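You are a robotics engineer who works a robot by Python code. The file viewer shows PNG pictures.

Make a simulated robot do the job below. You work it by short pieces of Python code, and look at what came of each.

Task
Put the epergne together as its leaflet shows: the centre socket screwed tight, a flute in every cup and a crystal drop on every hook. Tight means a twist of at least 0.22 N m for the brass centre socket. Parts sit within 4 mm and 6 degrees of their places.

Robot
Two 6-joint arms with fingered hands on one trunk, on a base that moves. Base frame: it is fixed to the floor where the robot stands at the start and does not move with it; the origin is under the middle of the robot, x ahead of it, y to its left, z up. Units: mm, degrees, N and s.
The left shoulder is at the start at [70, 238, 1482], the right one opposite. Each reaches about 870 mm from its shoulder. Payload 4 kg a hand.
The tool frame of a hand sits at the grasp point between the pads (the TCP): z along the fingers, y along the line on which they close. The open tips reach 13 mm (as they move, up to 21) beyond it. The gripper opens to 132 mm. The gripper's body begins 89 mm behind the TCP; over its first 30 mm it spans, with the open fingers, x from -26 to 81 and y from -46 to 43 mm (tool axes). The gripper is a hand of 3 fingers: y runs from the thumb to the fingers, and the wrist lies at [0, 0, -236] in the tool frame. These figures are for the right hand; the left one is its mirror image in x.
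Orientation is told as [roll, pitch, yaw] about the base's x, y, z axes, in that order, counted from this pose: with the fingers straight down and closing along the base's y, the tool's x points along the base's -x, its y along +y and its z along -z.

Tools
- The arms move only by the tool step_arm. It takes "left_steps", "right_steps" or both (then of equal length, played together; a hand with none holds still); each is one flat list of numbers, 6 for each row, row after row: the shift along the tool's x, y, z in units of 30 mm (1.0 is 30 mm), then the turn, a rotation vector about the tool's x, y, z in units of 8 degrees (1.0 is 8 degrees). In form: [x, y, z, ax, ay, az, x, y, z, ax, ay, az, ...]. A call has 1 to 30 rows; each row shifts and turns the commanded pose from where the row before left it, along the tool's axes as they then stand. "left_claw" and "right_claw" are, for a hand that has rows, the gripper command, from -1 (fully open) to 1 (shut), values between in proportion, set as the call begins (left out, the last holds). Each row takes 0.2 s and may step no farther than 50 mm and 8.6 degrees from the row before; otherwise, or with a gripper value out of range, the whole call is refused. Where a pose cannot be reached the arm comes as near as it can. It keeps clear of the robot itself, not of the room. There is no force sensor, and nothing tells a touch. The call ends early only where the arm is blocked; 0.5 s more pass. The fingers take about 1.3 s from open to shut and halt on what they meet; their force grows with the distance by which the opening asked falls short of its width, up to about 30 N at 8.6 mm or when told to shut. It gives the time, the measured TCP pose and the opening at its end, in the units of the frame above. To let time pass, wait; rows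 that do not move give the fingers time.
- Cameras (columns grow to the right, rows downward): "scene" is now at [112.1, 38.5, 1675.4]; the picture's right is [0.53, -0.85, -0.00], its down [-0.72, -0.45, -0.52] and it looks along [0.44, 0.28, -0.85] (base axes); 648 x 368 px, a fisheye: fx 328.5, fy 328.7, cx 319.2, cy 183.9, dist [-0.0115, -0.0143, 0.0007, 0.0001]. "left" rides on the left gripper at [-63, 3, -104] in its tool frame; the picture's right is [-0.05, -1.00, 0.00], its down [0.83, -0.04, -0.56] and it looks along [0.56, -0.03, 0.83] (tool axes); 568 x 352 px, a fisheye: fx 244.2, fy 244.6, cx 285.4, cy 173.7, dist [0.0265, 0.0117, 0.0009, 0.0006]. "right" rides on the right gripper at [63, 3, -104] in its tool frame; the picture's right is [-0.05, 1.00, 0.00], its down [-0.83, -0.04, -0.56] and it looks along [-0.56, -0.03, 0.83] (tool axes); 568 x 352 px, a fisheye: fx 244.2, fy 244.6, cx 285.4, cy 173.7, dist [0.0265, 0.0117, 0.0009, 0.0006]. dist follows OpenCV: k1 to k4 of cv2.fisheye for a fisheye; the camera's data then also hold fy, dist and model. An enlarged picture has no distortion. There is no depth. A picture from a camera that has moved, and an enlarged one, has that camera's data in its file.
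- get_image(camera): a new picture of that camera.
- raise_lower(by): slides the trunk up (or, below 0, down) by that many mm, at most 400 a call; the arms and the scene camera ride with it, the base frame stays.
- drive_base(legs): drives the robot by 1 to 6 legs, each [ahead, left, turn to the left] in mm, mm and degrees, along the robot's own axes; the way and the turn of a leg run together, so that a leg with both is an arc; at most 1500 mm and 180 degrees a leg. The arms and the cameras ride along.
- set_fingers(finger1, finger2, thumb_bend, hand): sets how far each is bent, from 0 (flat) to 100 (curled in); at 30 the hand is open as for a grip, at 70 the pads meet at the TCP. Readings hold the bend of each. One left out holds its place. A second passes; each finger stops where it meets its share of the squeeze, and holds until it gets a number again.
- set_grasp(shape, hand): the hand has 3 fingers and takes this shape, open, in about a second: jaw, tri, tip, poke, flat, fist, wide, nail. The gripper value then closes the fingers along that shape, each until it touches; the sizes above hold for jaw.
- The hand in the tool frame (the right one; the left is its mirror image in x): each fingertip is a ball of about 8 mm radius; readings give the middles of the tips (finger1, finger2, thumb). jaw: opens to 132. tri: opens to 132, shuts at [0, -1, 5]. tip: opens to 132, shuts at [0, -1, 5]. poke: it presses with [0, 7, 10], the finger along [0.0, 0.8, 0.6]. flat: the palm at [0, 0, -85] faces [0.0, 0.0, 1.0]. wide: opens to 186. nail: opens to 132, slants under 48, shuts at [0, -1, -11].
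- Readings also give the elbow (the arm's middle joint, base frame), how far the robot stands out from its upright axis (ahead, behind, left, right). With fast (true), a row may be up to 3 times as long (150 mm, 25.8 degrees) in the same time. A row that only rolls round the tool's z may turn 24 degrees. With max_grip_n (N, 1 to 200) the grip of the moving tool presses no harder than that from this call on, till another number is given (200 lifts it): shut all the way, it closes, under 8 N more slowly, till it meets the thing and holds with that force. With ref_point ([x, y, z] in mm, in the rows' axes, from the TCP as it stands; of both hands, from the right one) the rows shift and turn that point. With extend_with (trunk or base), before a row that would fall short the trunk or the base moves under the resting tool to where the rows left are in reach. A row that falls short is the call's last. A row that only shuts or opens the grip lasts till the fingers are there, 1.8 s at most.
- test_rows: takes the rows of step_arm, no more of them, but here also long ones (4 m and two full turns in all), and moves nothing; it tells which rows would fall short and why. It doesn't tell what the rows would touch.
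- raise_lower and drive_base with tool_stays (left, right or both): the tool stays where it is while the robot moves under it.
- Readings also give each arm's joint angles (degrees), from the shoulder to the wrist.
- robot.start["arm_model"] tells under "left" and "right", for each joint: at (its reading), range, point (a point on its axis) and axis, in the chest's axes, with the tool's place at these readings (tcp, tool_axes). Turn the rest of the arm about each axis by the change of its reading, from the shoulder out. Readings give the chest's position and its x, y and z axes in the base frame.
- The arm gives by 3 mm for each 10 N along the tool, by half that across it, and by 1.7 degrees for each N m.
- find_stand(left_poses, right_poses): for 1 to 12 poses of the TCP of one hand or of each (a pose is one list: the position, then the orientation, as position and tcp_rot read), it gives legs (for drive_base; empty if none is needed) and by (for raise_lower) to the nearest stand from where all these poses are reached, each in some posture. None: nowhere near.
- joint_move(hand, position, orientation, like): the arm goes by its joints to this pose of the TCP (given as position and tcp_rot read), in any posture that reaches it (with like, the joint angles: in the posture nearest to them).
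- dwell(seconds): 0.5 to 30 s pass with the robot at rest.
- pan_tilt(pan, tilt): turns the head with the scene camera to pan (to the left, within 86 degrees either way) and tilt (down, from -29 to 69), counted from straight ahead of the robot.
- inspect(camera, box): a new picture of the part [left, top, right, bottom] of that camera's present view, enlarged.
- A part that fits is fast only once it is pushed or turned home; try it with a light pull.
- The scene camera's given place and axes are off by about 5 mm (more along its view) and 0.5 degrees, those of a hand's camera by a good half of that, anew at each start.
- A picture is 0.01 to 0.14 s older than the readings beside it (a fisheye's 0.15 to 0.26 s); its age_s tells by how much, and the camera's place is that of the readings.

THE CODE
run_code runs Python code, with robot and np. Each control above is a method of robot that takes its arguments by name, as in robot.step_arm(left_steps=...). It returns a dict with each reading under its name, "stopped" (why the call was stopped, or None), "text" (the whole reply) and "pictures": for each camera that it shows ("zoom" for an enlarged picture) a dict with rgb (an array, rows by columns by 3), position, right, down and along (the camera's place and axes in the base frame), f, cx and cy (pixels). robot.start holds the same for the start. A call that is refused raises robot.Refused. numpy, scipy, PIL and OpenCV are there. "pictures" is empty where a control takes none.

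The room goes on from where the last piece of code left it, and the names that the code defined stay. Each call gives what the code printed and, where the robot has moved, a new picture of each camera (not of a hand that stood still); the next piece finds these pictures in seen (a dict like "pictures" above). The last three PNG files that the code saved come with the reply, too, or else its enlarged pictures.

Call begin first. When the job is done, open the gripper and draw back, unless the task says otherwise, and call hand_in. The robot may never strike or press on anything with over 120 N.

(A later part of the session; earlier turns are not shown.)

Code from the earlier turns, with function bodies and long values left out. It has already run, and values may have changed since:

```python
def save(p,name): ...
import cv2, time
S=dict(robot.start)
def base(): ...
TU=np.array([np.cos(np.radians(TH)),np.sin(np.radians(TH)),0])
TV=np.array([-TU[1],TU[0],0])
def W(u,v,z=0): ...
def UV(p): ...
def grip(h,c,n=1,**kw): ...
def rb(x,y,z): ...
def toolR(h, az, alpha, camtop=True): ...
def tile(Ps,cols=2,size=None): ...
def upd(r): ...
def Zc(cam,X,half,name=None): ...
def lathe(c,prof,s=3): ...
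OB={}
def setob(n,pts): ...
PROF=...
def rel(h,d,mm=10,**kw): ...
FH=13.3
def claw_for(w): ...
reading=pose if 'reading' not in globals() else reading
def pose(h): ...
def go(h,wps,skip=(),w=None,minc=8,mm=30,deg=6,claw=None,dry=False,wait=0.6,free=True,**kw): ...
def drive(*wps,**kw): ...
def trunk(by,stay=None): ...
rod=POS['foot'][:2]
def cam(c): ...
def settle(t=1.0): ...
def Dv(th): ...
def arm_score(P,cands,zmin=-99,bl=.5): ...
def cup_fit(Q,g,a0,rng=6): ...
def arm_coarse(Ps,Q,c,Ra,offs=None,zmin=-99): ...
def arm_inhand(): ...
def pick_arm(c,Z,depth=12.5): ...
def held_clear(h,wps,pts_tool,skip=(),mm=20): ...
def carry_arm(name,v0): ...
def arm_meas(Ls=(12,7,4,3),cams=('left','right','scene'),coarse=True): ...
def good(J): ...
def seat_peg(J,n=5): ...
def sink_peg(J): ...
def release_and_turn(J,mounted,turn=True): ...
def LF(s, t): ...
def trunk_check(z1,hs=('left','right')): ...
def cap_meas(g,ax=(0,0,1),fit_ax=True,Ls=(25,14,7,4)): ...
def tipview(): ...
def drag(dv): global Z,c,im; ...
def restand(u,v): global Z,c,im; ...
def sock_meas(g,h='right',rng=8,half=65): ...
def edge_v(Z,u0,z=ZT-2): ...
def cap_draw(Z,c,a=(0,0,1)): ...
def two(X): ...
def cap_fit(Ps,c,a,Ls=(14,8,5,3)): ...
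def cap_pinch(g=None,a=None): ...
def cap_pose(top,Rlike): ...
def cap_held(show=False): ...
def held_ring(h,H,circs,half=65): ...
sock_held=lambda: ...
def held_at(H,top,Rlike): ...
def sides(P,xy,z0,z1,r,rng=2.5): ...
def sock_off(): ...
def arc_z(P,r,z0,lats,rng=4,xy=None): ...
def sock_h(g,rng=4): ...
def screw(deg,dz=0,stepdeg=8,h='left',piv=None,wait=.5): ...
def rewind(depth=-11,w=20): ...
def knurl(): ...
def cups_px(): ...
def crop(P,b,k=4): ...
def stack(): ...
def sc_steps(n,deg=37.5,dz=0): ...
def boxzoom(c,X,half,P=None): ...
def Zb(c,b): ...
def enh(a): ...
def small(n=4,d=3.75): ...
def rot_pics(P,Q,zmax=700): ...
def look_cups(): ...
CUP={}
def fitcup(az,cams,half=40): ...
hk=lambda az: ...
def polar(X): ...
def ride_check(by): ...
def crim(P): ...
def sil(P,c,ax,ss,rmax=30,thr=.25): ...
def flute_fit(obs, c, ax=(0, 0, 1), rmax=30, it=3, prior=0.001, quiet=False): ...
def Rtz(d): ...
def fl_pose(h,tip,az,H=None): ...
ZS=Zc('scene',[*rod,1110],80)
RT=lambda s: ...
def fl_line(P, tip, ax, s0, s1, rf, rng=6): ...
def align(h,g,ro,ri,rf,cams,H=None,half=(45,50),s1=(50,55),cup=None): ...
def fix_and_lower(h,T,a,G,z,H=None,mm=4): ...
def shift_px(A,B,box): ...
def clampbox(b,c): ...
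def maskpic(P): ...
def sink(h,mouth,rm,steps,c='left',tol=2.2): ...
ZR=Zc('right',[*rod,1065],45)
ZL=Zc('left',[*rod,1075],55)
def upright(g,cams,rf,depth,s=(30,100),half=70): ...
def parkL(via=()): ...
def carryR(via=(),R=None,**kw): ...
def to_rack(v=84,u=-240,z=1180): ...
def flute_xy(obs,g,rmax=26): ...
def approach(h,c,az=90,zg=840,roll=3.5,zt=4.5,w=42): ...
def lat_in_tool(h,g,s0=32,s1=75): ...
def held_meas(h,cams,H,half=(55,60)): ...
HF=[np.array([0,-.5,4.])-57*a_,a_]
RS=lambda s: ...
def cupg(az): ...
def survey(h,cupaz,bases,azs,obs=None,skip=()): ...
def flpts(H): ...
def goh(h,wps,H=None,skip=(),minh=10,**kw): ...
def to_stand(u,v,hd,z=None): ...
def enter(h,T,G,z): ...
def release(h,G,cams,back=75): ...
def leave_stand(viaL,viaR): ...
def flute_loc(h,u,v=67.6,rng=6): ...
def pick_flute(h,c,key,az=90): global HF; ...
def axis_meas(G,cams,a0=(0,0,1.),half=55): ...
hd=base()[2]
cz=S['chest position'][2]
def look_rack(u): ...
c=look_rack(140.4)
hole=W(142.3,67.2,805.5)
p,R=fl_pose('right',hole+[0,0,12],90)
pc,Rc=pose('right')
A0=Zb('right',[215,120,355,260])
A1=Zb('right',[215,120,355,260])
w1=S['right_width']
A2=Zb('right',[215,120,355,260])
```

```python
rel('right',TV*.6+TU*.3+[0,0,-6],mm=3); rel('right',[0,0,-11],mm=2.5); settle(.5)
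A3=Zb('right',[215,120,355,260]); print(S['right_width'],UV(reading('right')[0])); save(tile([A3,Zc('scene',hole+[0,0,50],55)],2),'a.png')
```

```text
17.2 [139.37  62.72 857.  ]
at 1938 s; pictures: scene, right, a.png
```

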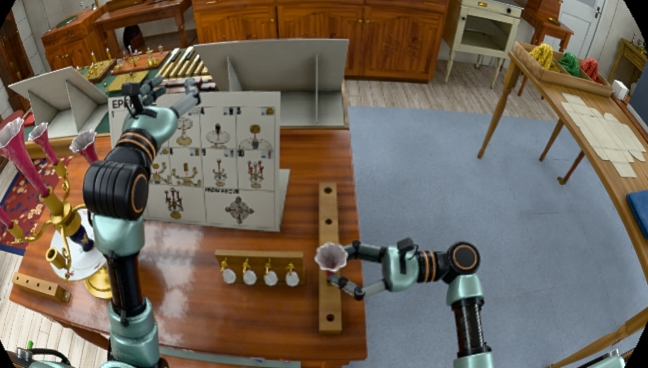

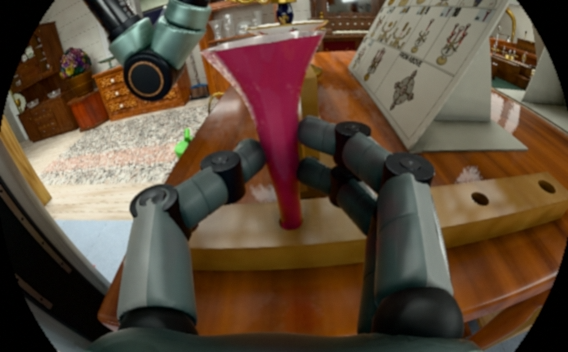

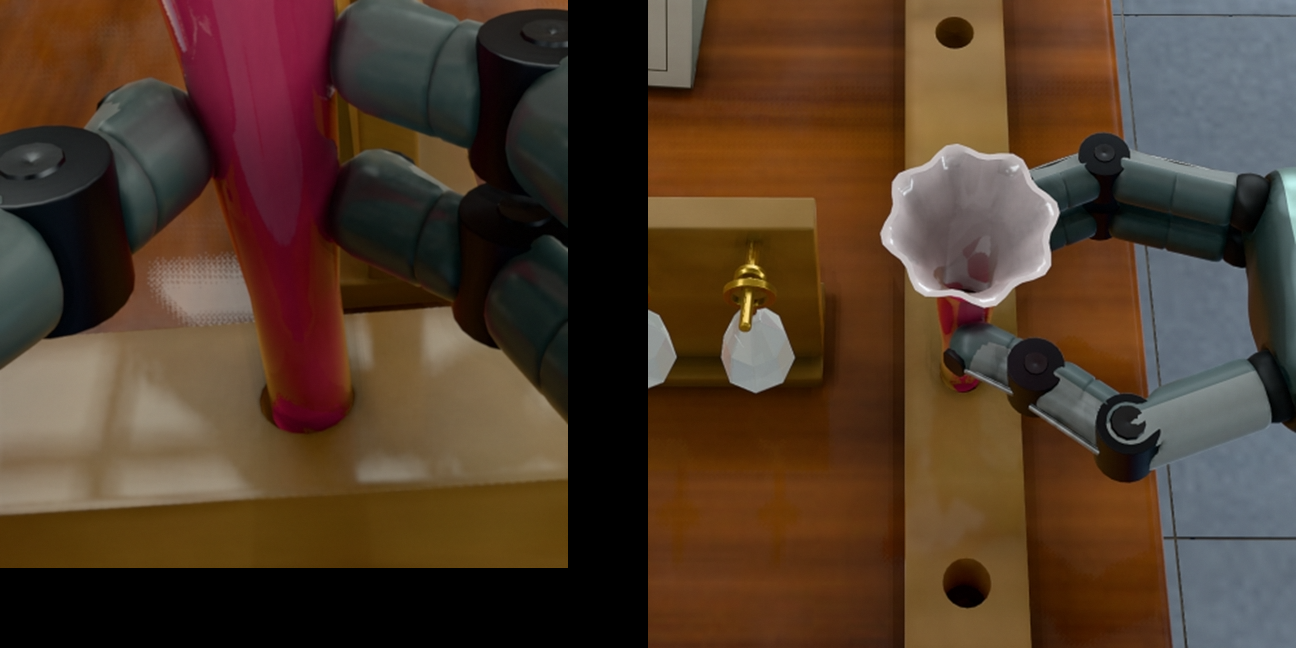

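```python
rel('right',[0,0,-16.5],mm=2.5); settle(.5); grip('right',claw_for(27),n=4); grip('right',claw_for(42),n=3); settle(1)
p,R=pose('right'); go('right',[(p-R[:,2]*70+[0,0,3],toolR('right',FH+90,90))],w=42,mm=12,minc=3)
c=flute_loc('right',141.5)
```

```text
right width 27.2 bend [62.0, 62.0, 62.0] tips [[11.7, 20.6, 5.3], [-11.4, 21.2, 4.5], [-0.1, -21.9, 4.2]]
right width 42.5 bend [57.0, 58.0, 57.0] tips [[11.7, 29.4, 5.1], [-12.0, 28.4, 5.3], [-0.7, -29.7, 3.7]]
sim right: n=6 ikerr 0.0 dq 2 qend [ -4.  16.  95. 106. -89.   1.] j1min 4.0 [(15.5, 'fluterack', 'fmid'), (37.0, 'table', 'fbase'), (56.3, 'droprack', 'ftip')]
right at [140.81  -8.11 847.  ] err [ 0.3  0.4 -0.9] 0.2 w 42.5
flute [142.22  67.   783.  ] slope -0.2 k 1.015 mouth [141.   67.1 894. ]
at 1946 s; pictures: scene, right, left, a.png
```

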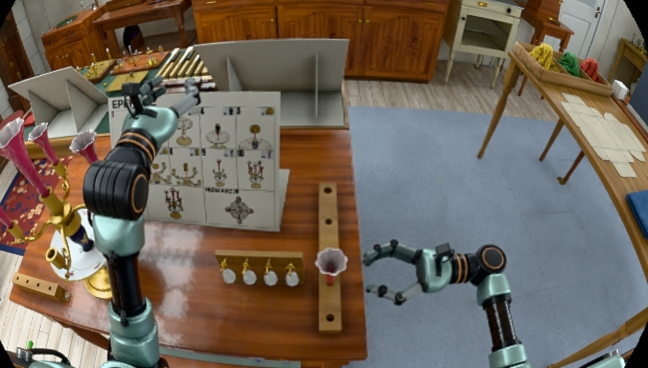

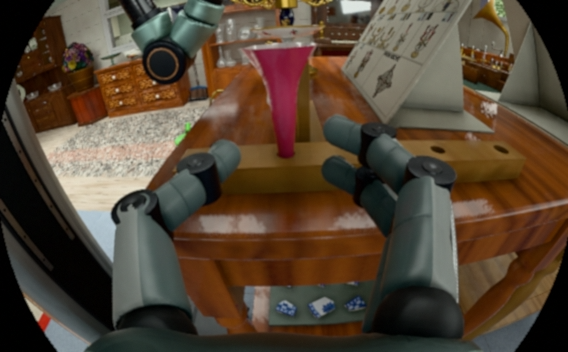

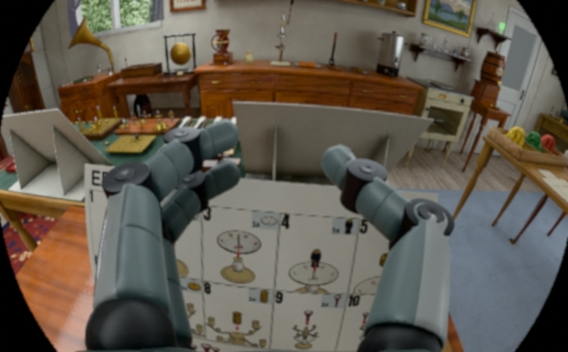

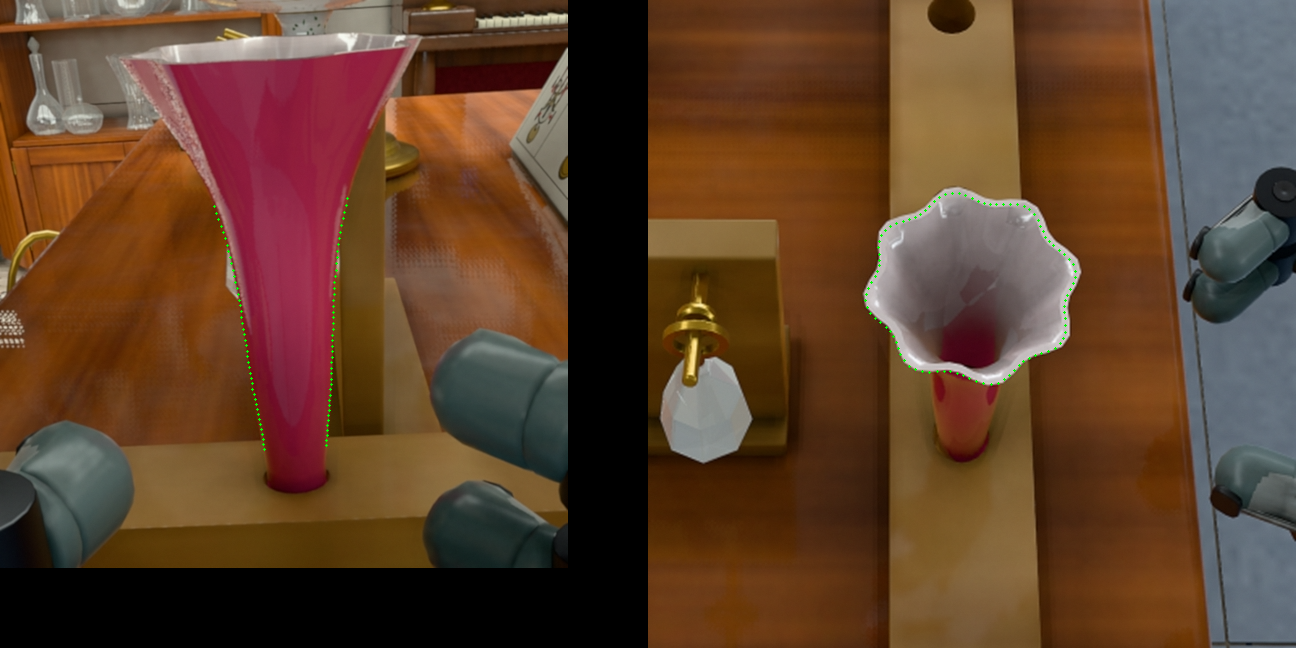

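```python
setob('flute1',lathe([*c[:2],783],PROF['flute'])); g,Rg=approach('right',c,zt=2.7)
t,im=lat_in_tool('right',g); rel('right',Rg[:,1]*(t[1]+.5),mm=1); grip('right',claw_for(27),n=3); settle(.5); s1=Zc('scene',g,35)
grip('right',claw_for(13),n=6); settle(.5); s2=Zc('scene',g,35); save(tile([s1,s2,Zb('right',[215,120,355,260])],3),'a.png')
```

```text
right width 42.5 bend [57.0, 58.0, 57.0] tips [[11.7, 29.4, 5.1], [-12.0, 28.4, 5.3], [-0.7, -29.7, 3.7]]
sim right: n=1 ikerr 0.0 dq 5 qend [ -3.  12.  94. 101. -89.   4.] j1min 12.0 [(25.4, 'fluterack', 'ftip'), (34.3, 'table', 'fmid'), (37.2, 'flute1', 'ftip')]
right at [141.99  15.14 838.9 ] err [-0.9  0.6 -1.1] 0.3 w 42.5
sim right: n=7 ikerr 0.0 dq 1 qend [ -3.   3.  95.  93. -90.   5.] j1min 3.0 [(9.1, 'fluterack', 'fmid'), (10.6, 'flute1', 'ttip'), (31.0, 'table', 'fbase')]
right at [141.95  63.65 838.8 ] err [-0.6 -0.8 -1.2] 0.3 w 42.5
in tool [-0.18 -0.27  1.91] k 0.985 slope 0.1
right width 26.5 bend [62.0, 62.0, 62.0] tips [[11.8, 21.0, 5.2], [-12.4, 20.9, 5.7], [0.1, -23.0, 4.3]]
right width 17.0 bend [65.0, 66.0, 65.0] tips [[11.8, 15.8, 5.1], [-11.6, 14.9, 4.8], [0.6, -17.5, 3.6]]
at 1956 s; pictures: scene, right, left, a.png
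```

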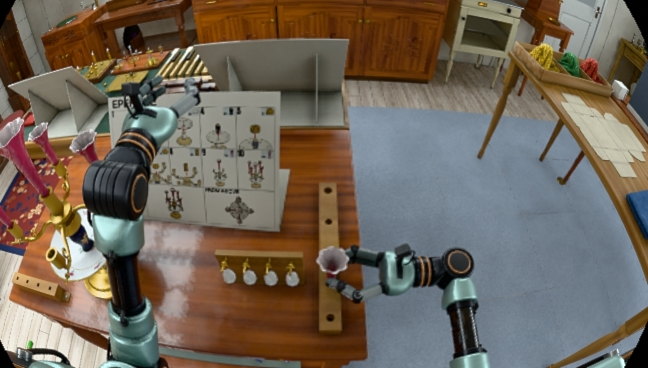

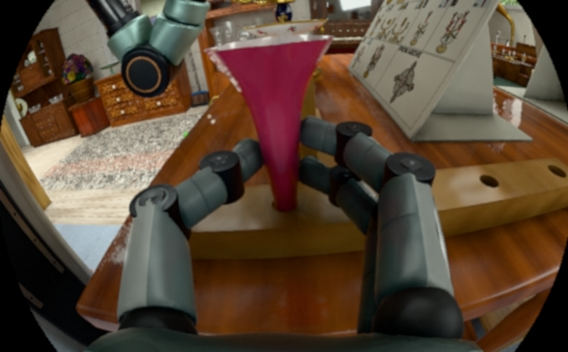

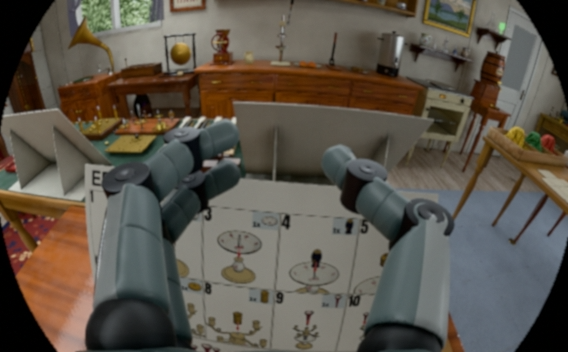

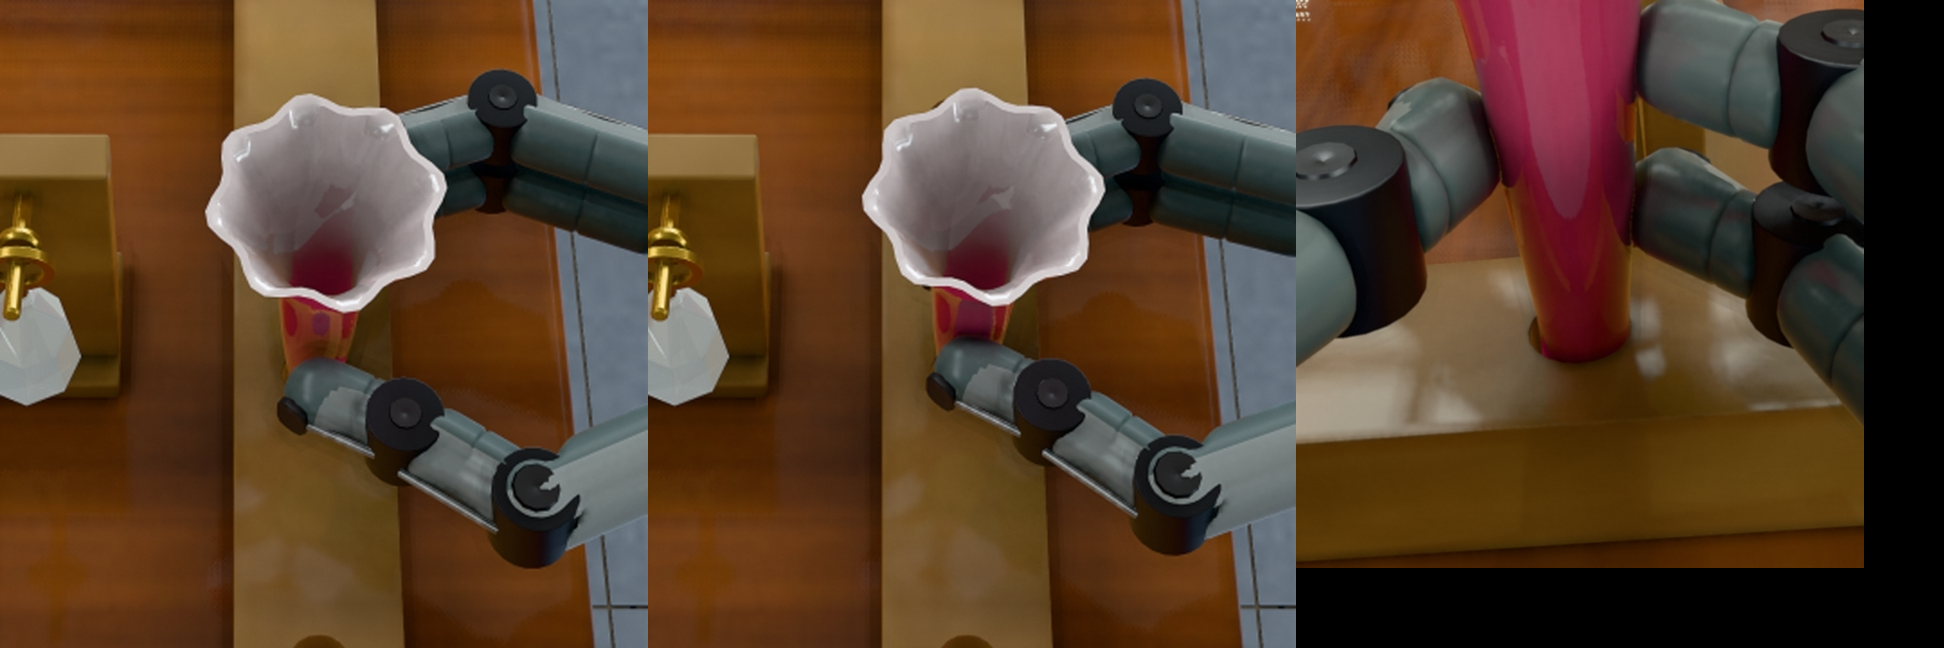

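```python
grip('right',claw_for(27),n=4); rel('right',-Rg[:,2]*.7-Rg[:,1]*.3,mm=1); settle(.8); s1=Zc('scene',g,35)
grip('right',claw_for(13),n=6); rel('right',[0,0,10],mm=2); settle(.5); s2=Zc('scene',g,35); A1=Zb('right',[195,25,375,205]); settle(8); A2=Zb('right',[195,25,375,205]); print(S['right_width'])
save(tile([s1,s2,A1,A2],2),'a.png')
```

```text
right width 26.4 bend [62.0, 62.0, 62.0] tips [[12.0, 21.5, 4.4], [-11.7, 21.1, 4.6], [0.0, -22.3, 3.6]]
right width 17.2 bend [65.0, 66.0, 65.0] tips [[12.3, 15.8, 4.8], [-12.5, 14.9, 5.3], [-0.2, -16.7, 3.9]]
17.4
at 1971 s; pictures: scene, right, a.png
```

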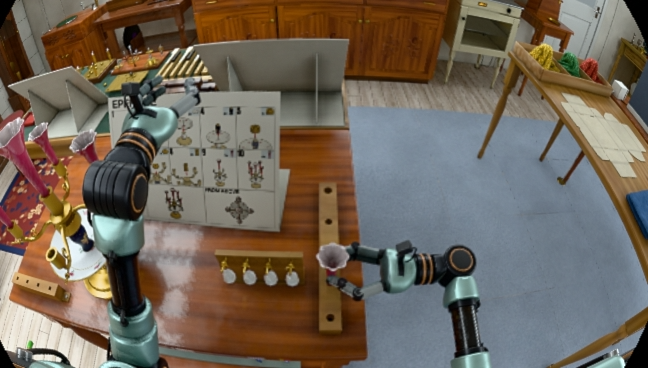

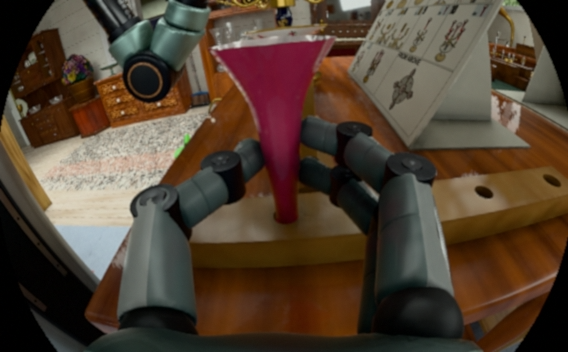

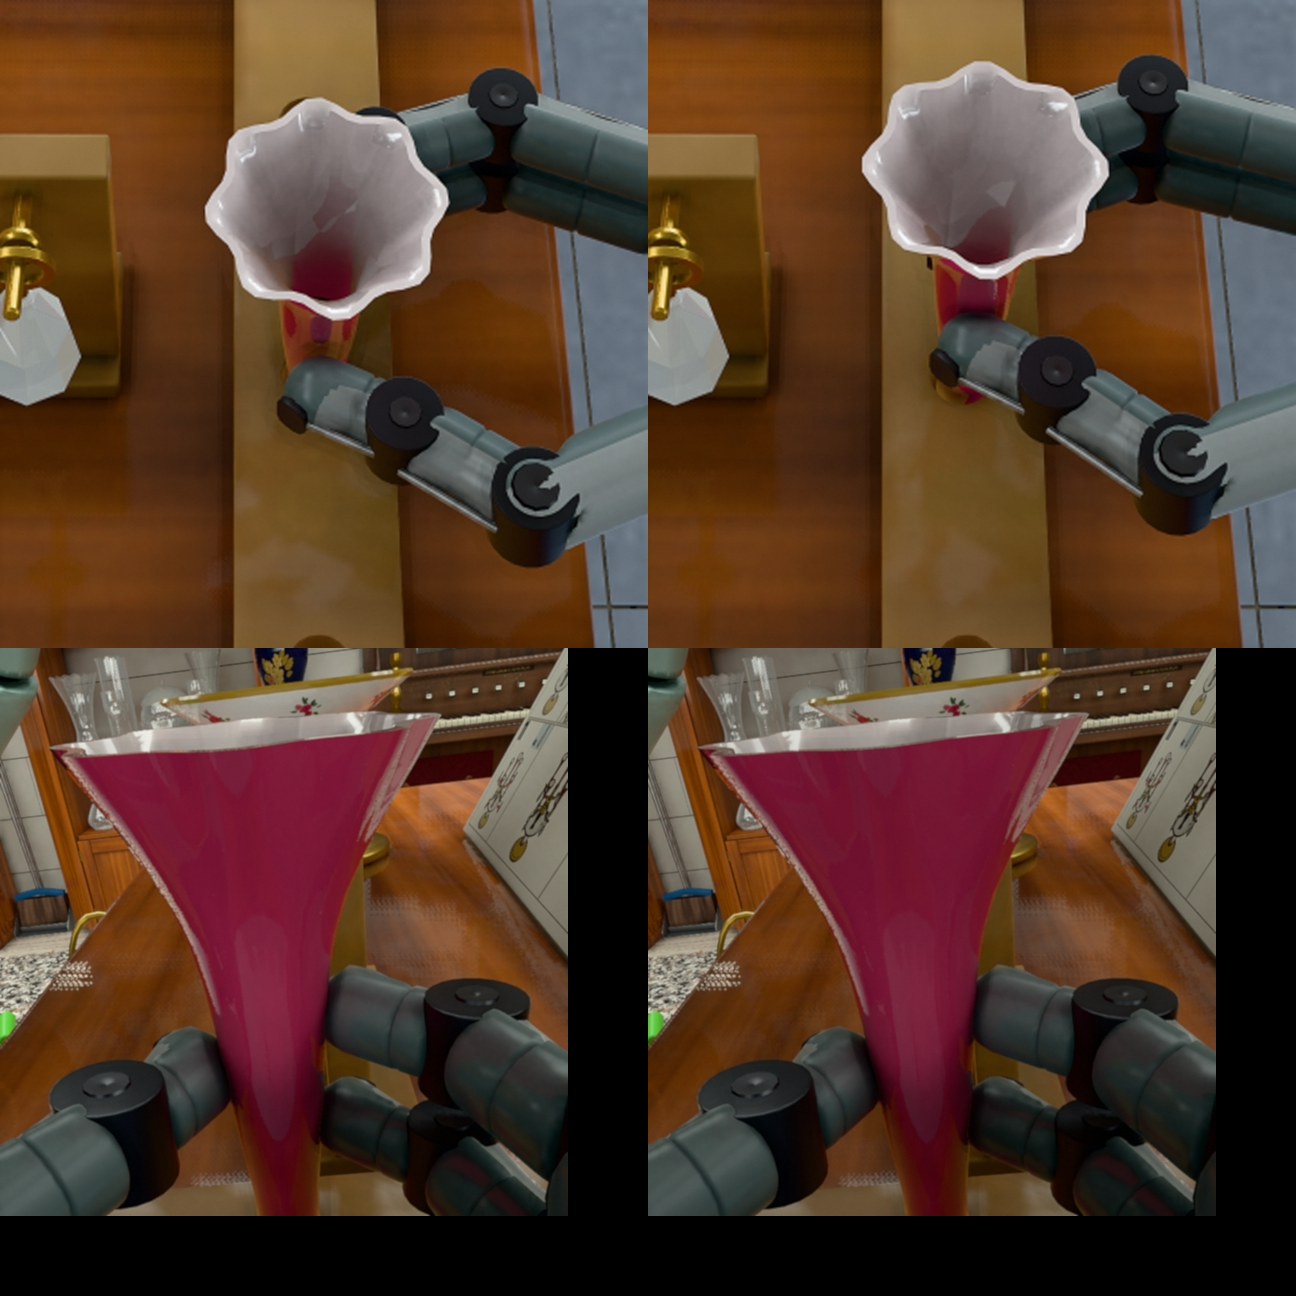

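```python
rel('right',[0,0,22],mm=3); rel('right',[0,0,100],mm=12); settle(.6); del OB['flute1']
a_=Rg.T@[0,0,1.]; HF=[np.array([0,-.5,3.])-58.5*a_,a_]; held_meas('right',['right','scene'],HF)
trunk(1478-S['chest position'][2]); goh('right',[(rb(520,-140,1290),fl_pose('right',[0,0,0],80)[1])])
b=base(); drive([*W(-430,81)[:2],b[2]],[*W(-430,81)[:2],48.3],[*W(-430,250)[:2],48.3]); upd(robot.pan_tilt(pan=-5,tilt=45)); trunk(1420-S['chest position'][2],stay='both')
gc=cupg(210.2)
p,R=fl_pose('right',gc+[0,0,25],90)
goh('right',[(p-Dv(90)*50+[0,0,120],R),(p-Dv(90)*20+[0,0,20],R),(p,R)],skip=())
go('left',[(W(-60,680,1380),toolR('left',FH-8,92)),(W(-130,590,1270),toolR('left',FH-14,97)),(np.array([*gc[:2],1108])-Dv(-14)*190,toolR('left',FH-14,97))],w=42)
T_,A_,G_=align('right',gc,13.45,9.4,RS,['right','left'],half=(62,52),s1=(84,84)); print(S['right_width'])
```

```text
tip [-58.4   3.4   3. ] axis [ 1.   -0.05 -0.03] at pads [0.  0.6 1.1] w 17.0
chest z 1476.3 L [ 340.09  341.11 1417.8 ] R [ 142.34   63.56 1265.2 ]
held clearance [(317.5, 'leaflet'), (331.4, 'droprack'), (401.2, 'fl300')]
sim right: n=9 ikerr 0.0 dq 3 qend [ 15.  26.  97. 110. -78.  25.] j1min 5.0 [(327.3, 'leaflet', 'fbase'), (368.2, 'droprack', 'ftip'), (383.0, 'table', 'elbow')]
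right at [ 263.03  -60.95 1290.9 ] err [ 0.9 -0.7  0.9] 0.3 w 17.3
base [-424.31  253.31] 35.6 t 1989.4
chest z 1422.1 L [ -91.16  806.3  1420.2 ] R [  78.88  434.1  1290.5 ]
held clearance [(28.2, 'mnt2'), (63.6, 'tall'), (97.9, 'socket')]
sim right: n=15 ikerr 0.0 dq 6 qend [ -3.   2. 102.  84. -55.  15.] j1min 2.0 [(63.8, 'mnt2', 'fmid'), (75.5, 'fl300', 'fbase'), (78.5, 'tall', 'ftip')]
right at [  45.07  515.35 1112.3 ] err [-1.1  1.3 -1.2] 0.4 w 16.8
sim left: n=20 ikerr 0.0 dq 11 qend [-28.   7. 114. 109. -48. -11.] j1min 7.0 [(177.6, 'mnt2', 'ftip'), (193.6, 'fl120', 'ftip'), (222.7, 'mnt1', 'ftip')]
left at [-137.58  562.95 1106.2 ] err [-0.1  2.  -1.8] 0.2 w 41.6
right k 0.985 tip-cup lateral -1.74
left k 0.985 tip-cup lateral -1.65
tip [  44.91  516.58 1053.66] cup [  46.82  514.39 1030.  ] cup-tip du,dv 1.91 -2.19 tilt u,v [1.1 1.5]
16.8
at 2002 s; pictures: scene, right, left, a.png
```

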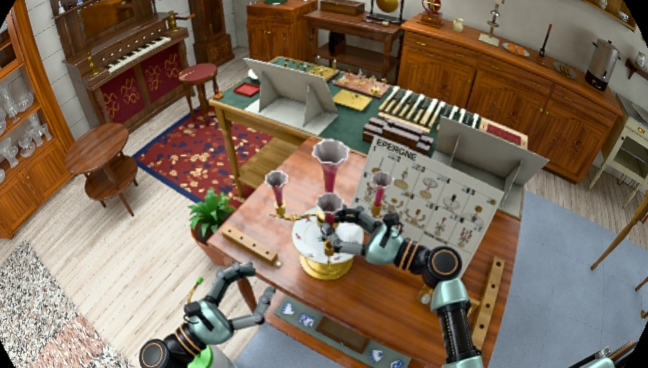

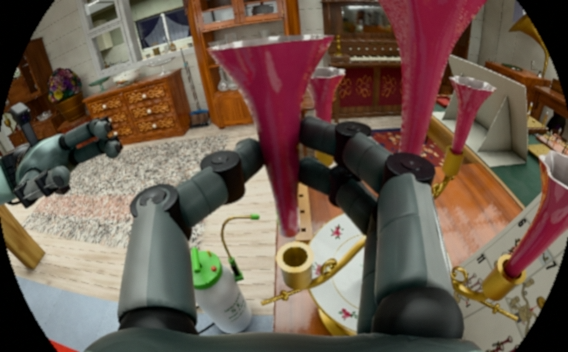

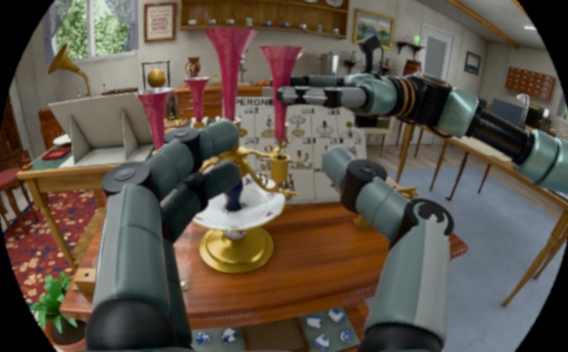

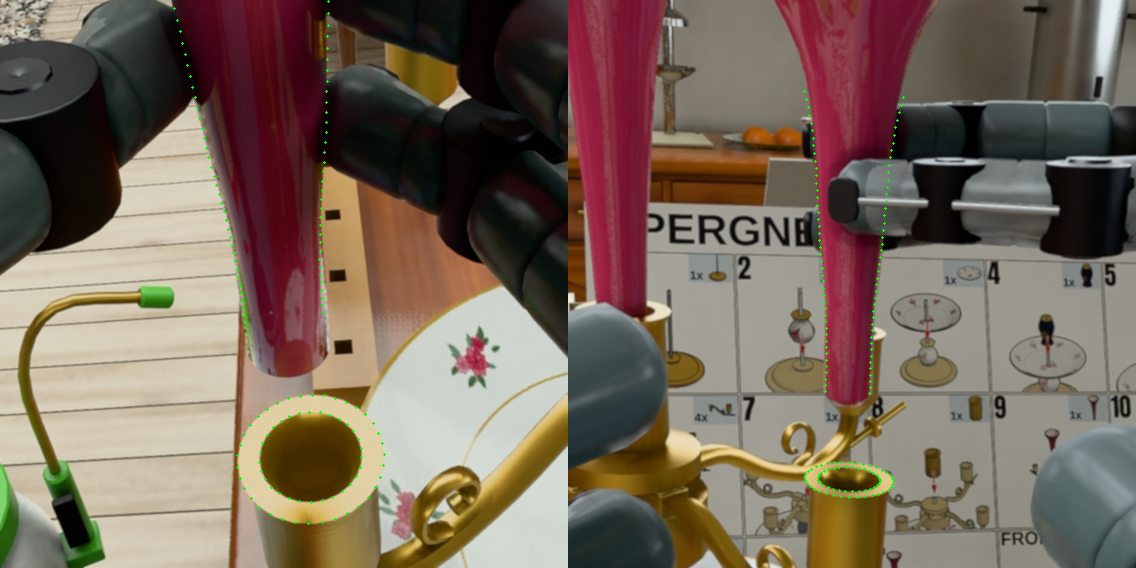

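```python
fix_and_lower('right',T_,A_,G_,1037)
T_,A_,G_=align('right',G_,13.45,9.4,RS,['right','left'],half=(62,52),s1=(84,84))
if np.linalg.norm((G_-T_)[:2])<2.5:
    enter('right',T_,G_,1018); save(tile([Zc('right',G_+[0,0,5],35),Zc('left',G_+[0,0,15],45)],2),'b.png'); print(S['right_width'])
```

```text
right k 0.985 tip-cup lateral -0.17
left k 0.985 tip-cup lateral 0.86
tip [  48.24  513.15 1039.02] cup [  48.35  514.02 1030.  ] cup-tip du,dv 0.11 0.87 tilt u,v [-0.8  0.2]
16.8
at 2009 s; pictures: scene, right, a.png, b.png
```

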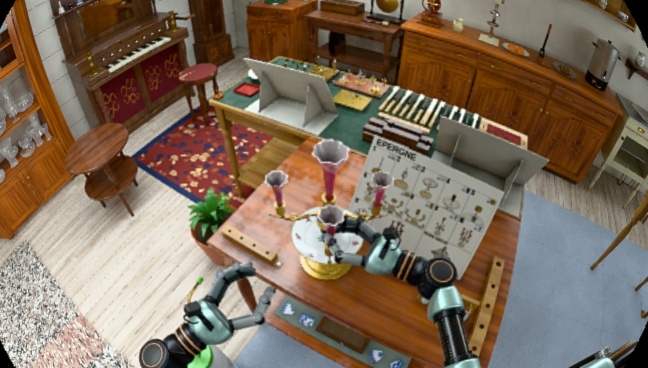

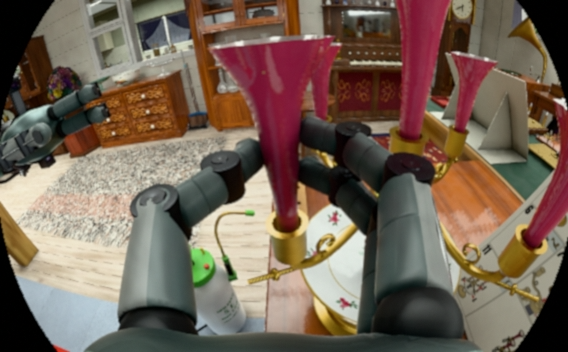

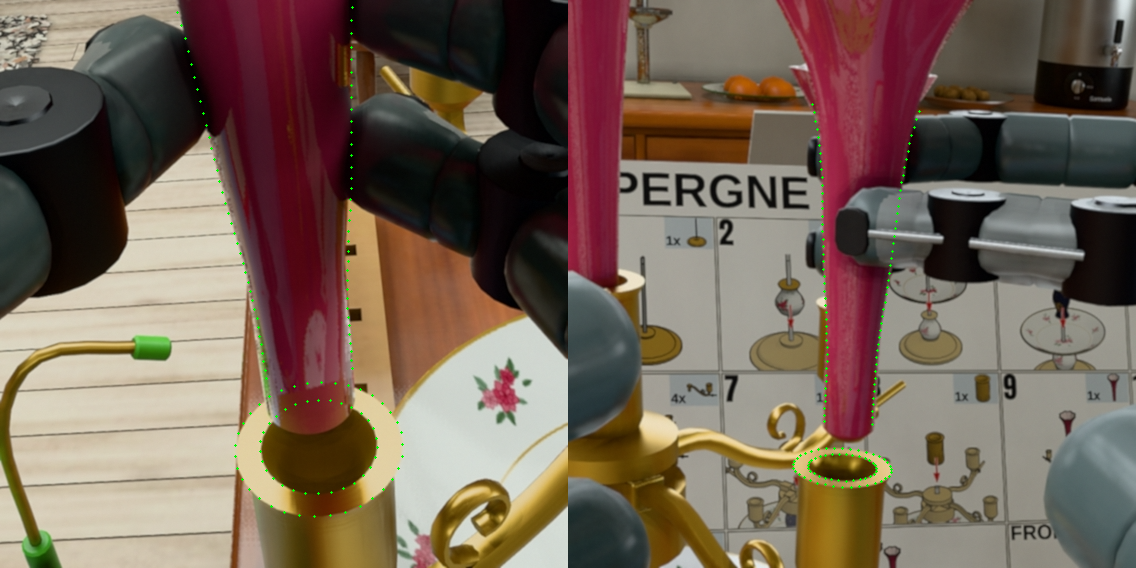

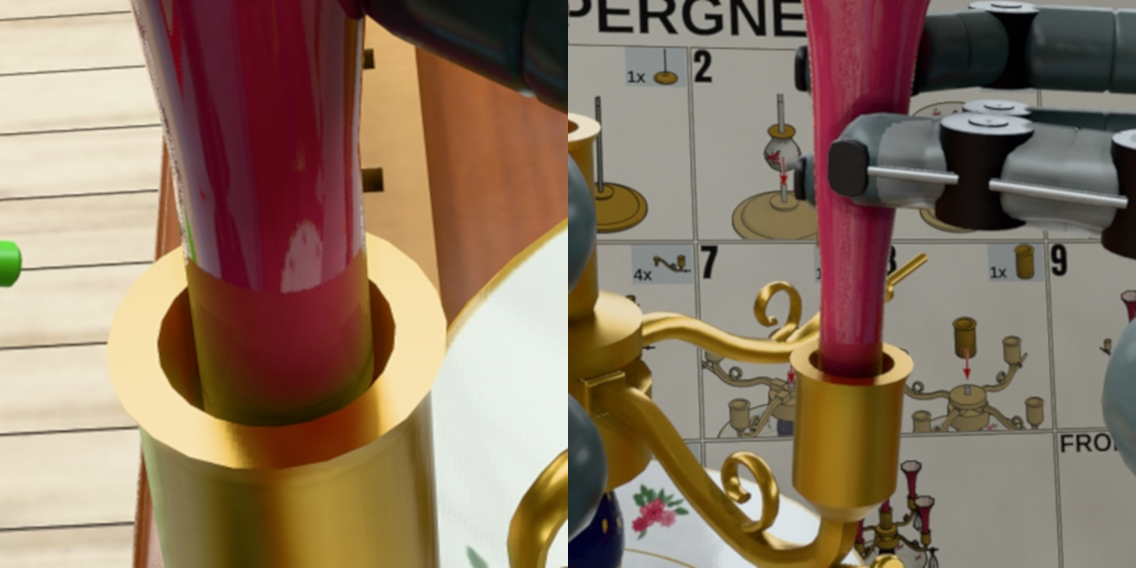

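```python
p,R=reading('right'); Z0,Z=sink('right',p+R@(HF[0]+112*HF[1]),27,[5,4,2,2,2,2],c='left',tol=1.3); print('tip z',(reading('right')[0]+reading('right')[1]@HF[0])[2])
release('right',G_,['right','left']); setob('fl210',lathe([*G_[:2],1004],PROF['flute'])); CUP[210]=G_.copy()
save(Zc('left',[*rod,1020],210),'b.png')
```

```text
hand 5 flute 6.4 side 0.5 0.96 w 16.8 dz 0.8
hand 9 flute 10.0 side 1.0 0.9 w 16.8 dz 2.0
hand 11 flute 12.6 side 1.0 0.84 w 16.8 dz 1.2
hand 13 flute 14.4 side 0.1 0.83 w 16.8 dz 1.2
hand 15 flute 16.9 side 0.7 0.84 w 16.8 dz 0.9
hand 17 flute 18.7 side 0.8 0.84 w 16.8 dz 1.7
tip z 1001.412518447028
right width 25.3 bend [62.0, 62.0, 63.0] tips [[11.8, 20.5, 4.5], [-12.1, 21.6, 5.3], [0.2, -22.4, 3.9]]
right width 41.9 bend [57.0, 57.0, 57.0] tips [[11.8, 28.9, 5.0], [-12.3, 29.2, 5.0], [0.4, -29.5, 3.9]]
sim right: n=8 ikerr 0.0 dq 2 qend [-11.  15. 100. 105. -52.   1.] j1min 3.0 [(18.3, 'mnt2', 'ftip'), (76.3, 'socket', 'ftip'), (79.2, 'fl300', 'fbase')]
right at [  45.1   437.25 1077.2 ] err [-1.4  0.3  1.3] 0.1 w 41.9
right offset 0.3 slope -0.8 1
left offset 0.8 slope 0.3 1
tilt u,v [-0.8 -0.1]
Traceback (most recent call last):
  File "code325", line 3, in <module>
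    save(Zc('left',[*rod,1020],210),'b.png')
         ~~^^^^^^^^^^^^^^^^^^^^^^^^
  File "code27", line 6, in Zc
    return fix(zoom_at(cam,X,half,name,P=P),cam)
               ~~~~~~~^^^^^^^^^^^^^^^^^^^^^
  File "code15", line 8, in zoom_at
    return zoom(cam,[u-half,v-half,u+half,v+half],name)
  File "code8", line 3, in zoom
    r=robot.inspect(camera=cam,box=[int(round(b)) for b in box]); P=r['pictures']['zoom']
Refused: -68 is not a number from 0 to 352
at 2025 s; pictures: scene, right, a.png
```

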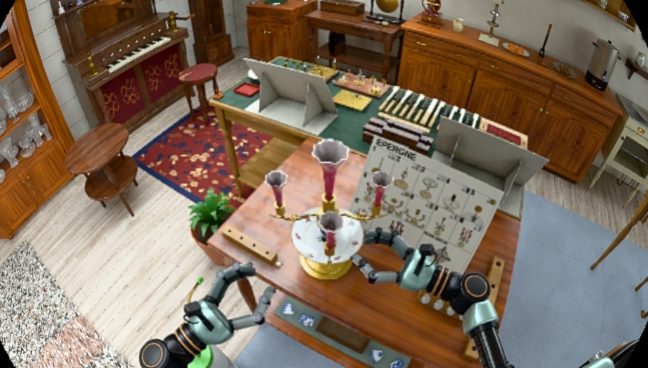

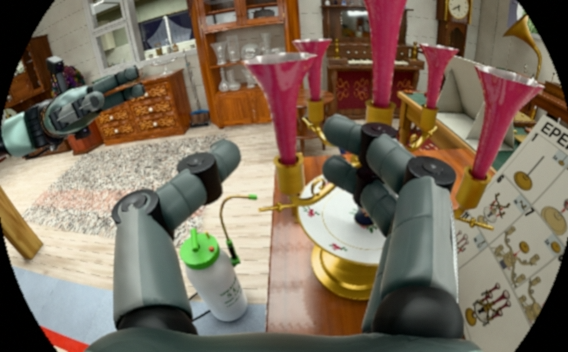

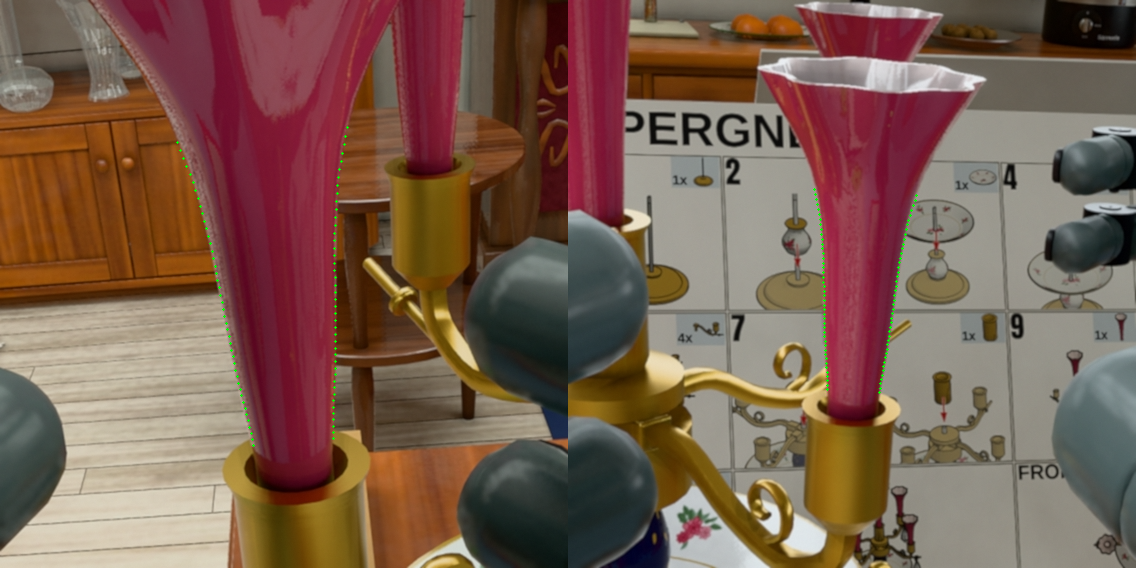

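```python
hd=base()[2]; cz=S['chest position'][2]
p,R=pose('right'); go('right',[(p-R[:,2]*60+[0,0,50],None)])
ims=[]
for sh in ('tip','tri'):
    upd(robot.set_grasp(shape=sh,hand='right')); print(sh,S['right_fingertips'],S['right_bend'],S['right_width'])
    grip('right',claw_for(22),n=6); settle(.5); ims.append(cam('right')); ims.append(cv2.resize(Zc('scene',pose('right')[0],70)['rgb'],(352,352)))
upd(robot.set_grasp(shape='jaw',hand='right')); grip('right',claw_for(42),n=5)
save(tile(ims,2),'a.png')
```

```text
sim right: n=3 ikerr 0.0 dq 7 qend [-19.  33. 112. 121. -43.   1.] j1min 15.0 [(61.8, 'fl210', 'ftip'), (91.3, 'mnt2', 'ftip'), (105.5, 'fl300', 'fbase')]
right at [  45.33  375.65 1127.9 ] err [-0.3 -1.3  1. ] 0.2 w 42.0
tip [[12.1, 72.7, 5.4], [-11.9, 71.5, 6.2], [-0.2, -73.0, 5.3]] [31.0, 31.0, 33.0] 124.3
right width 22.4 bend [63.0, 63.0, 63.0] tips [[12.6, 18.9, 4.8], [-12.2, 19.0, 4.6], [0.0, -19.8, 3.8]]
tri [[12.1, 72.0, 6.1], [-11.7, 72.2, 5.9], [0.7, -72.9, 4.5]] [31.0, 31.0, 33.0] 122.4
right width 22.2 bend [63.0, 64.0, 63.0] tips [[11.6, 18.9, 5.0], [-12.3, 18.7, 5.7], [0.1, -20.0, 4.3]]
right width 41.0 bend [57.0, 57.0, 58.0] tips [[11.6, 28.6, 4.6], [-12.5, 29.3, 5.1], [-0.7, -30.6, 4.6]]
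at 2040 s; pictures: scene, right, a.png
```

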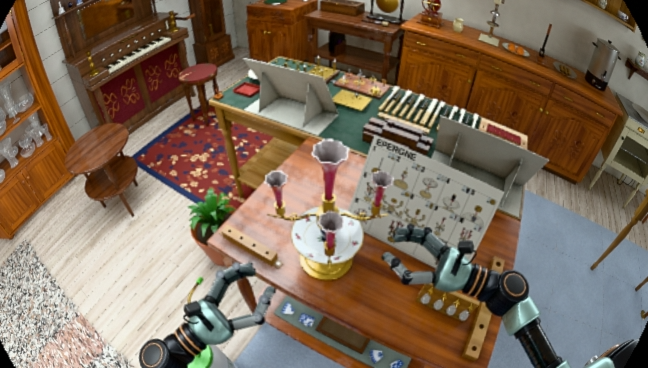

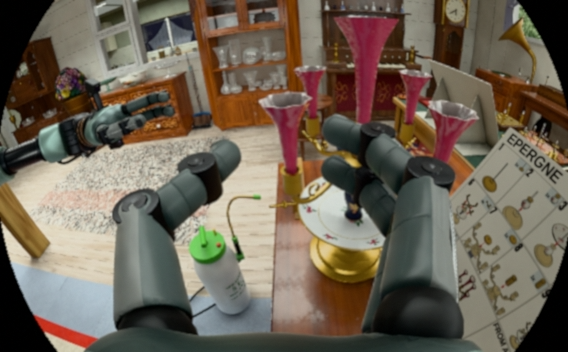

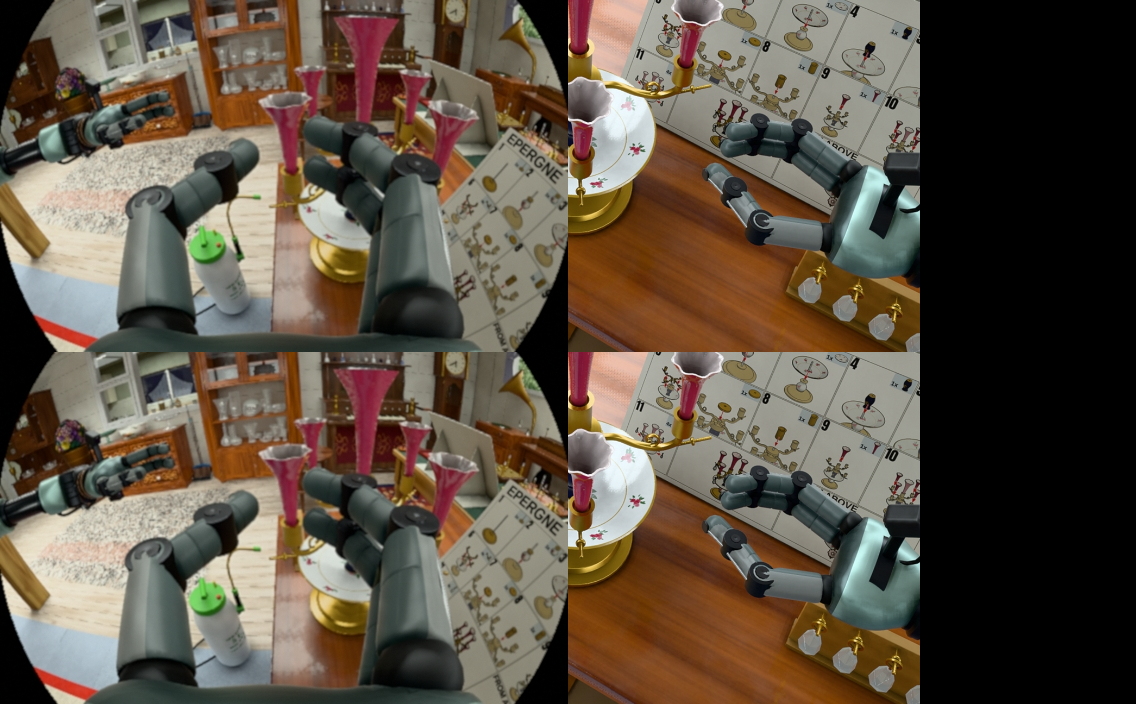

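```python
hd=base()[2]; cz=S['chest position'][2]
go('left',[(W(-130,590,1180),None),(rb(520,200,cz-170),toolR('left',hd-45,90))])
go('right',[(rb(520,-200,cz-170),toolR('right',hd+60,90))])
assert ride_check(1478-cz)>20; trunk(1478-cz)
b=base(); drive([*W(-440,40)[:2],b[2]],[*W(-440,40)[:2],13.3]); upd(robot.pan_tilt(pan=12,tilt=48))
Rl=toolR('left',FH-28,85); pl=W(137,200,850)-Rl[:,2]*95; Rr=toolR('right',FH+60,85); pr=W(137,140,850)-Rr[:,2]*95
go('left',[(np.r_[pl[:2],1290],Rl)]); go('right',[(np.r_[pr[:2],1290],Rr)])
assert ride_check(-220)>25; trunk(-220)
go('left',[(pl,Rl)],w=42); go('right',[(pr,Rr)],w=42)
ZL=Zc('left',W(137,220,848),45); ZR=Zc('right',W(137,140,848),45); ZS=Zc('scene',W(137,200,848),75); ZL2=Zc('left',W(137,180,848),45)
save(tile([ZL,ZL2,ZR,ZS],2),'a.png')
```

```text
sim left: n=8 ikerr 0.0 dq 7 qend [-10.  48. 122. 111. -24.  30.] j1min 7.0 [(153.9, 'fl210', 'ttip'), (183.2, 'fl120', 'ftip'), (189.1, 'mnt2', 'ftip')]
left at [-118.12  717.   1252.4 ] err [ 0.2 -1.6 -0.2] 0.3 w 41.6
sim right: n=5 ikerr 0.0 dq 5 qend [  0.  43. 111. 121. -48.  21.] j1min 34.0 [(101.2, 'fl210', 'ftip'), (110.3, 'fl300', 'ftip'), (133.7, 'tall', 'ftip')]
right at [ 114.17  392.56 1255.8 ] err [-0.5 -1.   3.2] 0.4 w 41.0
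left (210.2, 'fl120', 'ftip')
right (133.8, 'fl300', 'ftip')
chest z 1475.3 L [-117.95  715.11 1307.2 ] R [ 114.96  393.3  1309.2 ]
base [-442.52   41.93] -0.2 t 2051.1
sim left: n=3 ikerr 0.0 dq 39 qend [-22.  48. 138.  24. -18. 110.] j1min 48.0 [(197.9, 'fl210', 'wrist'), (240.7, 'fl300', 'fbase'), (241.6, 'tall', 'wrist')]
Traceback (most recent call last):
  File "code327", line 7, in <module>
    go('left',[(np.r_[pl[:2],1290],Rl)]); go('right',[(np.r_[pr[:2],1290],Rr)])
    ~~^^^^^^^^^^^^^^^^^^^^^^^^^^^^^^^^^^
  File "code57", line 26, in go
    if e>3 or c<minc or dq>35: raise RuntimeError('path refused by my check')
                               ^^^^^^^^^^^^^^^^^^^^^^^^^^^^^^^^^^^^^^^^^^^^^^
RuntimeError: path refused by my check
at 2052 s; pictures: scene, right, left
```

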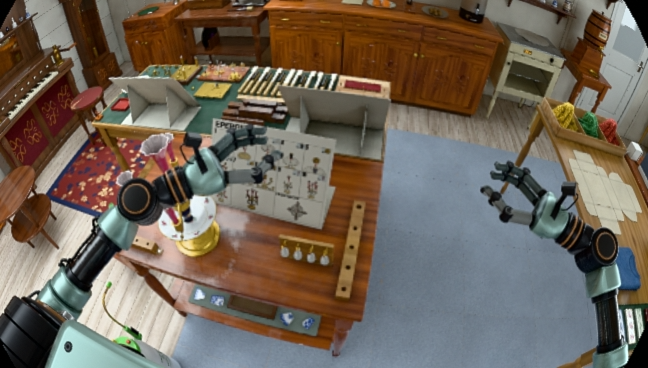

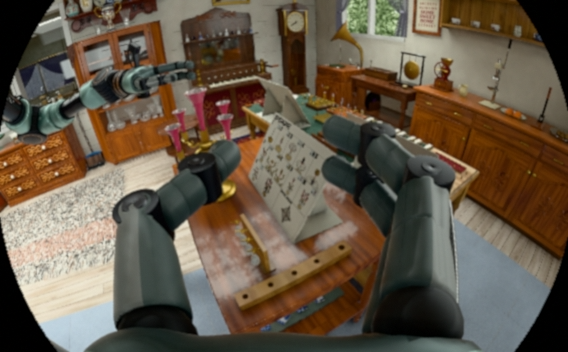

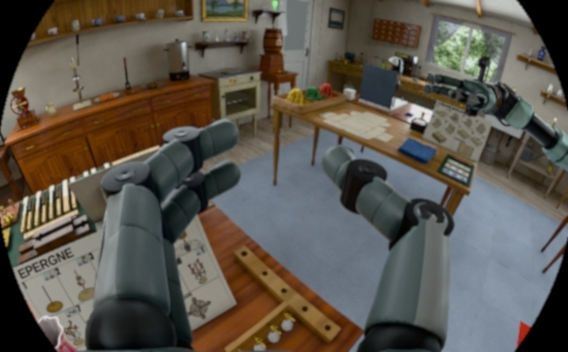

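```python
assert ride_check(-220)>25; trunk(-220)
Rl=toolR('left',FH-35,85); pl=W(137,200,850)-Rl[:,2]*95
go('left',[(pl+[0,0,100],toolR('left',FH-45,88)),(pl,Rl)],w=42); go('right',[(pr+[0,0,120],Rr),(pr,Rr)],w=42)
ZL=Zc('left',W(137,220,848),45); ZR=Zc('right',W(137,140,848),45); ZS=Zc('scene',W(137,200,848),75); ZL2=Zc('left',W(137,180,848),45)
save(tile([ZL,ZL2,ZR,ZS],2),'a.png')
```

```text
left (86.6, 'fl210', 'wrist')
right (329.2, 'droprack', 'ttip')
chest z 1255.8 L [  79.94  238.2  1086.7 ] R [  79.98 -161.53 1089.  ]
sim left: n=9 ikerr 0.0 dq 7 qend [-19.  22.  98. 119. -32. -12.] j1min 22.0 [(20.6, 'droprack', 'ftip'), (54.5, 'table', 'bracket'), (76.9, 'mnt2', 'wrist')]
left at [ 57.2  252.41 858.4 ] err [-1.8 -2.3  0.1] 0.4 w 41.6
sim right: n=13 ikerr 0.0 dq 10 qend [  1.  -8.  84.  79. -59.  -4.] j1min -12.0 [(31.9, 'fluterack', 'ftip'), (53.4, 'droprack', 'ttip'), (55.9, 'table', 'fmid')]
Traceback (most recent call last):
  File "code328", line 3, in <module>
    go('left',[(pl+[0,0,100],toolR('left',FH-45,88)),(pl,Rl)],w=42); go('right',[(pr+[0,0,120],Rr),(pr,Rr)],w=42)
                                                                     ~~^^^^^^^^^^^^^^^^^^^^^^^^^^^^^^^^^^^^^^^^^^
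  File "code57", line 27, in go
    rows=rows_from(ps,*pose(h)); tested(h,rows); r=step(h,rows,claw,**kw)
                                 ~~~~~~^^^^^^^^
  File "code21", line 11, in tested
    if 'fall short' in t: raise RuntimeError('NOT MOVED: '+t[:500])
                          ^^^^^^^^^^^^^^^^^^^^^^^^^^^^^^^^^^^^^^^^^
RuntimeError: NOT MOVED: right hand would fall short: row 9 (row 9: the arm would meet the robot's body; short by 10.0 mm and 0.0 degrees; another posture of the arm reaches the last pose; with extend_with the robot looks for a place from which the rows are in reach)
right fingertips at the last pose, as now bent (base frame): [[524.0, -39.0, 869.0], [524.0, -41.0, 845.0], [467.0, -24.0, 857.0]]
at 2059 s; pictures: scene, right, left
```

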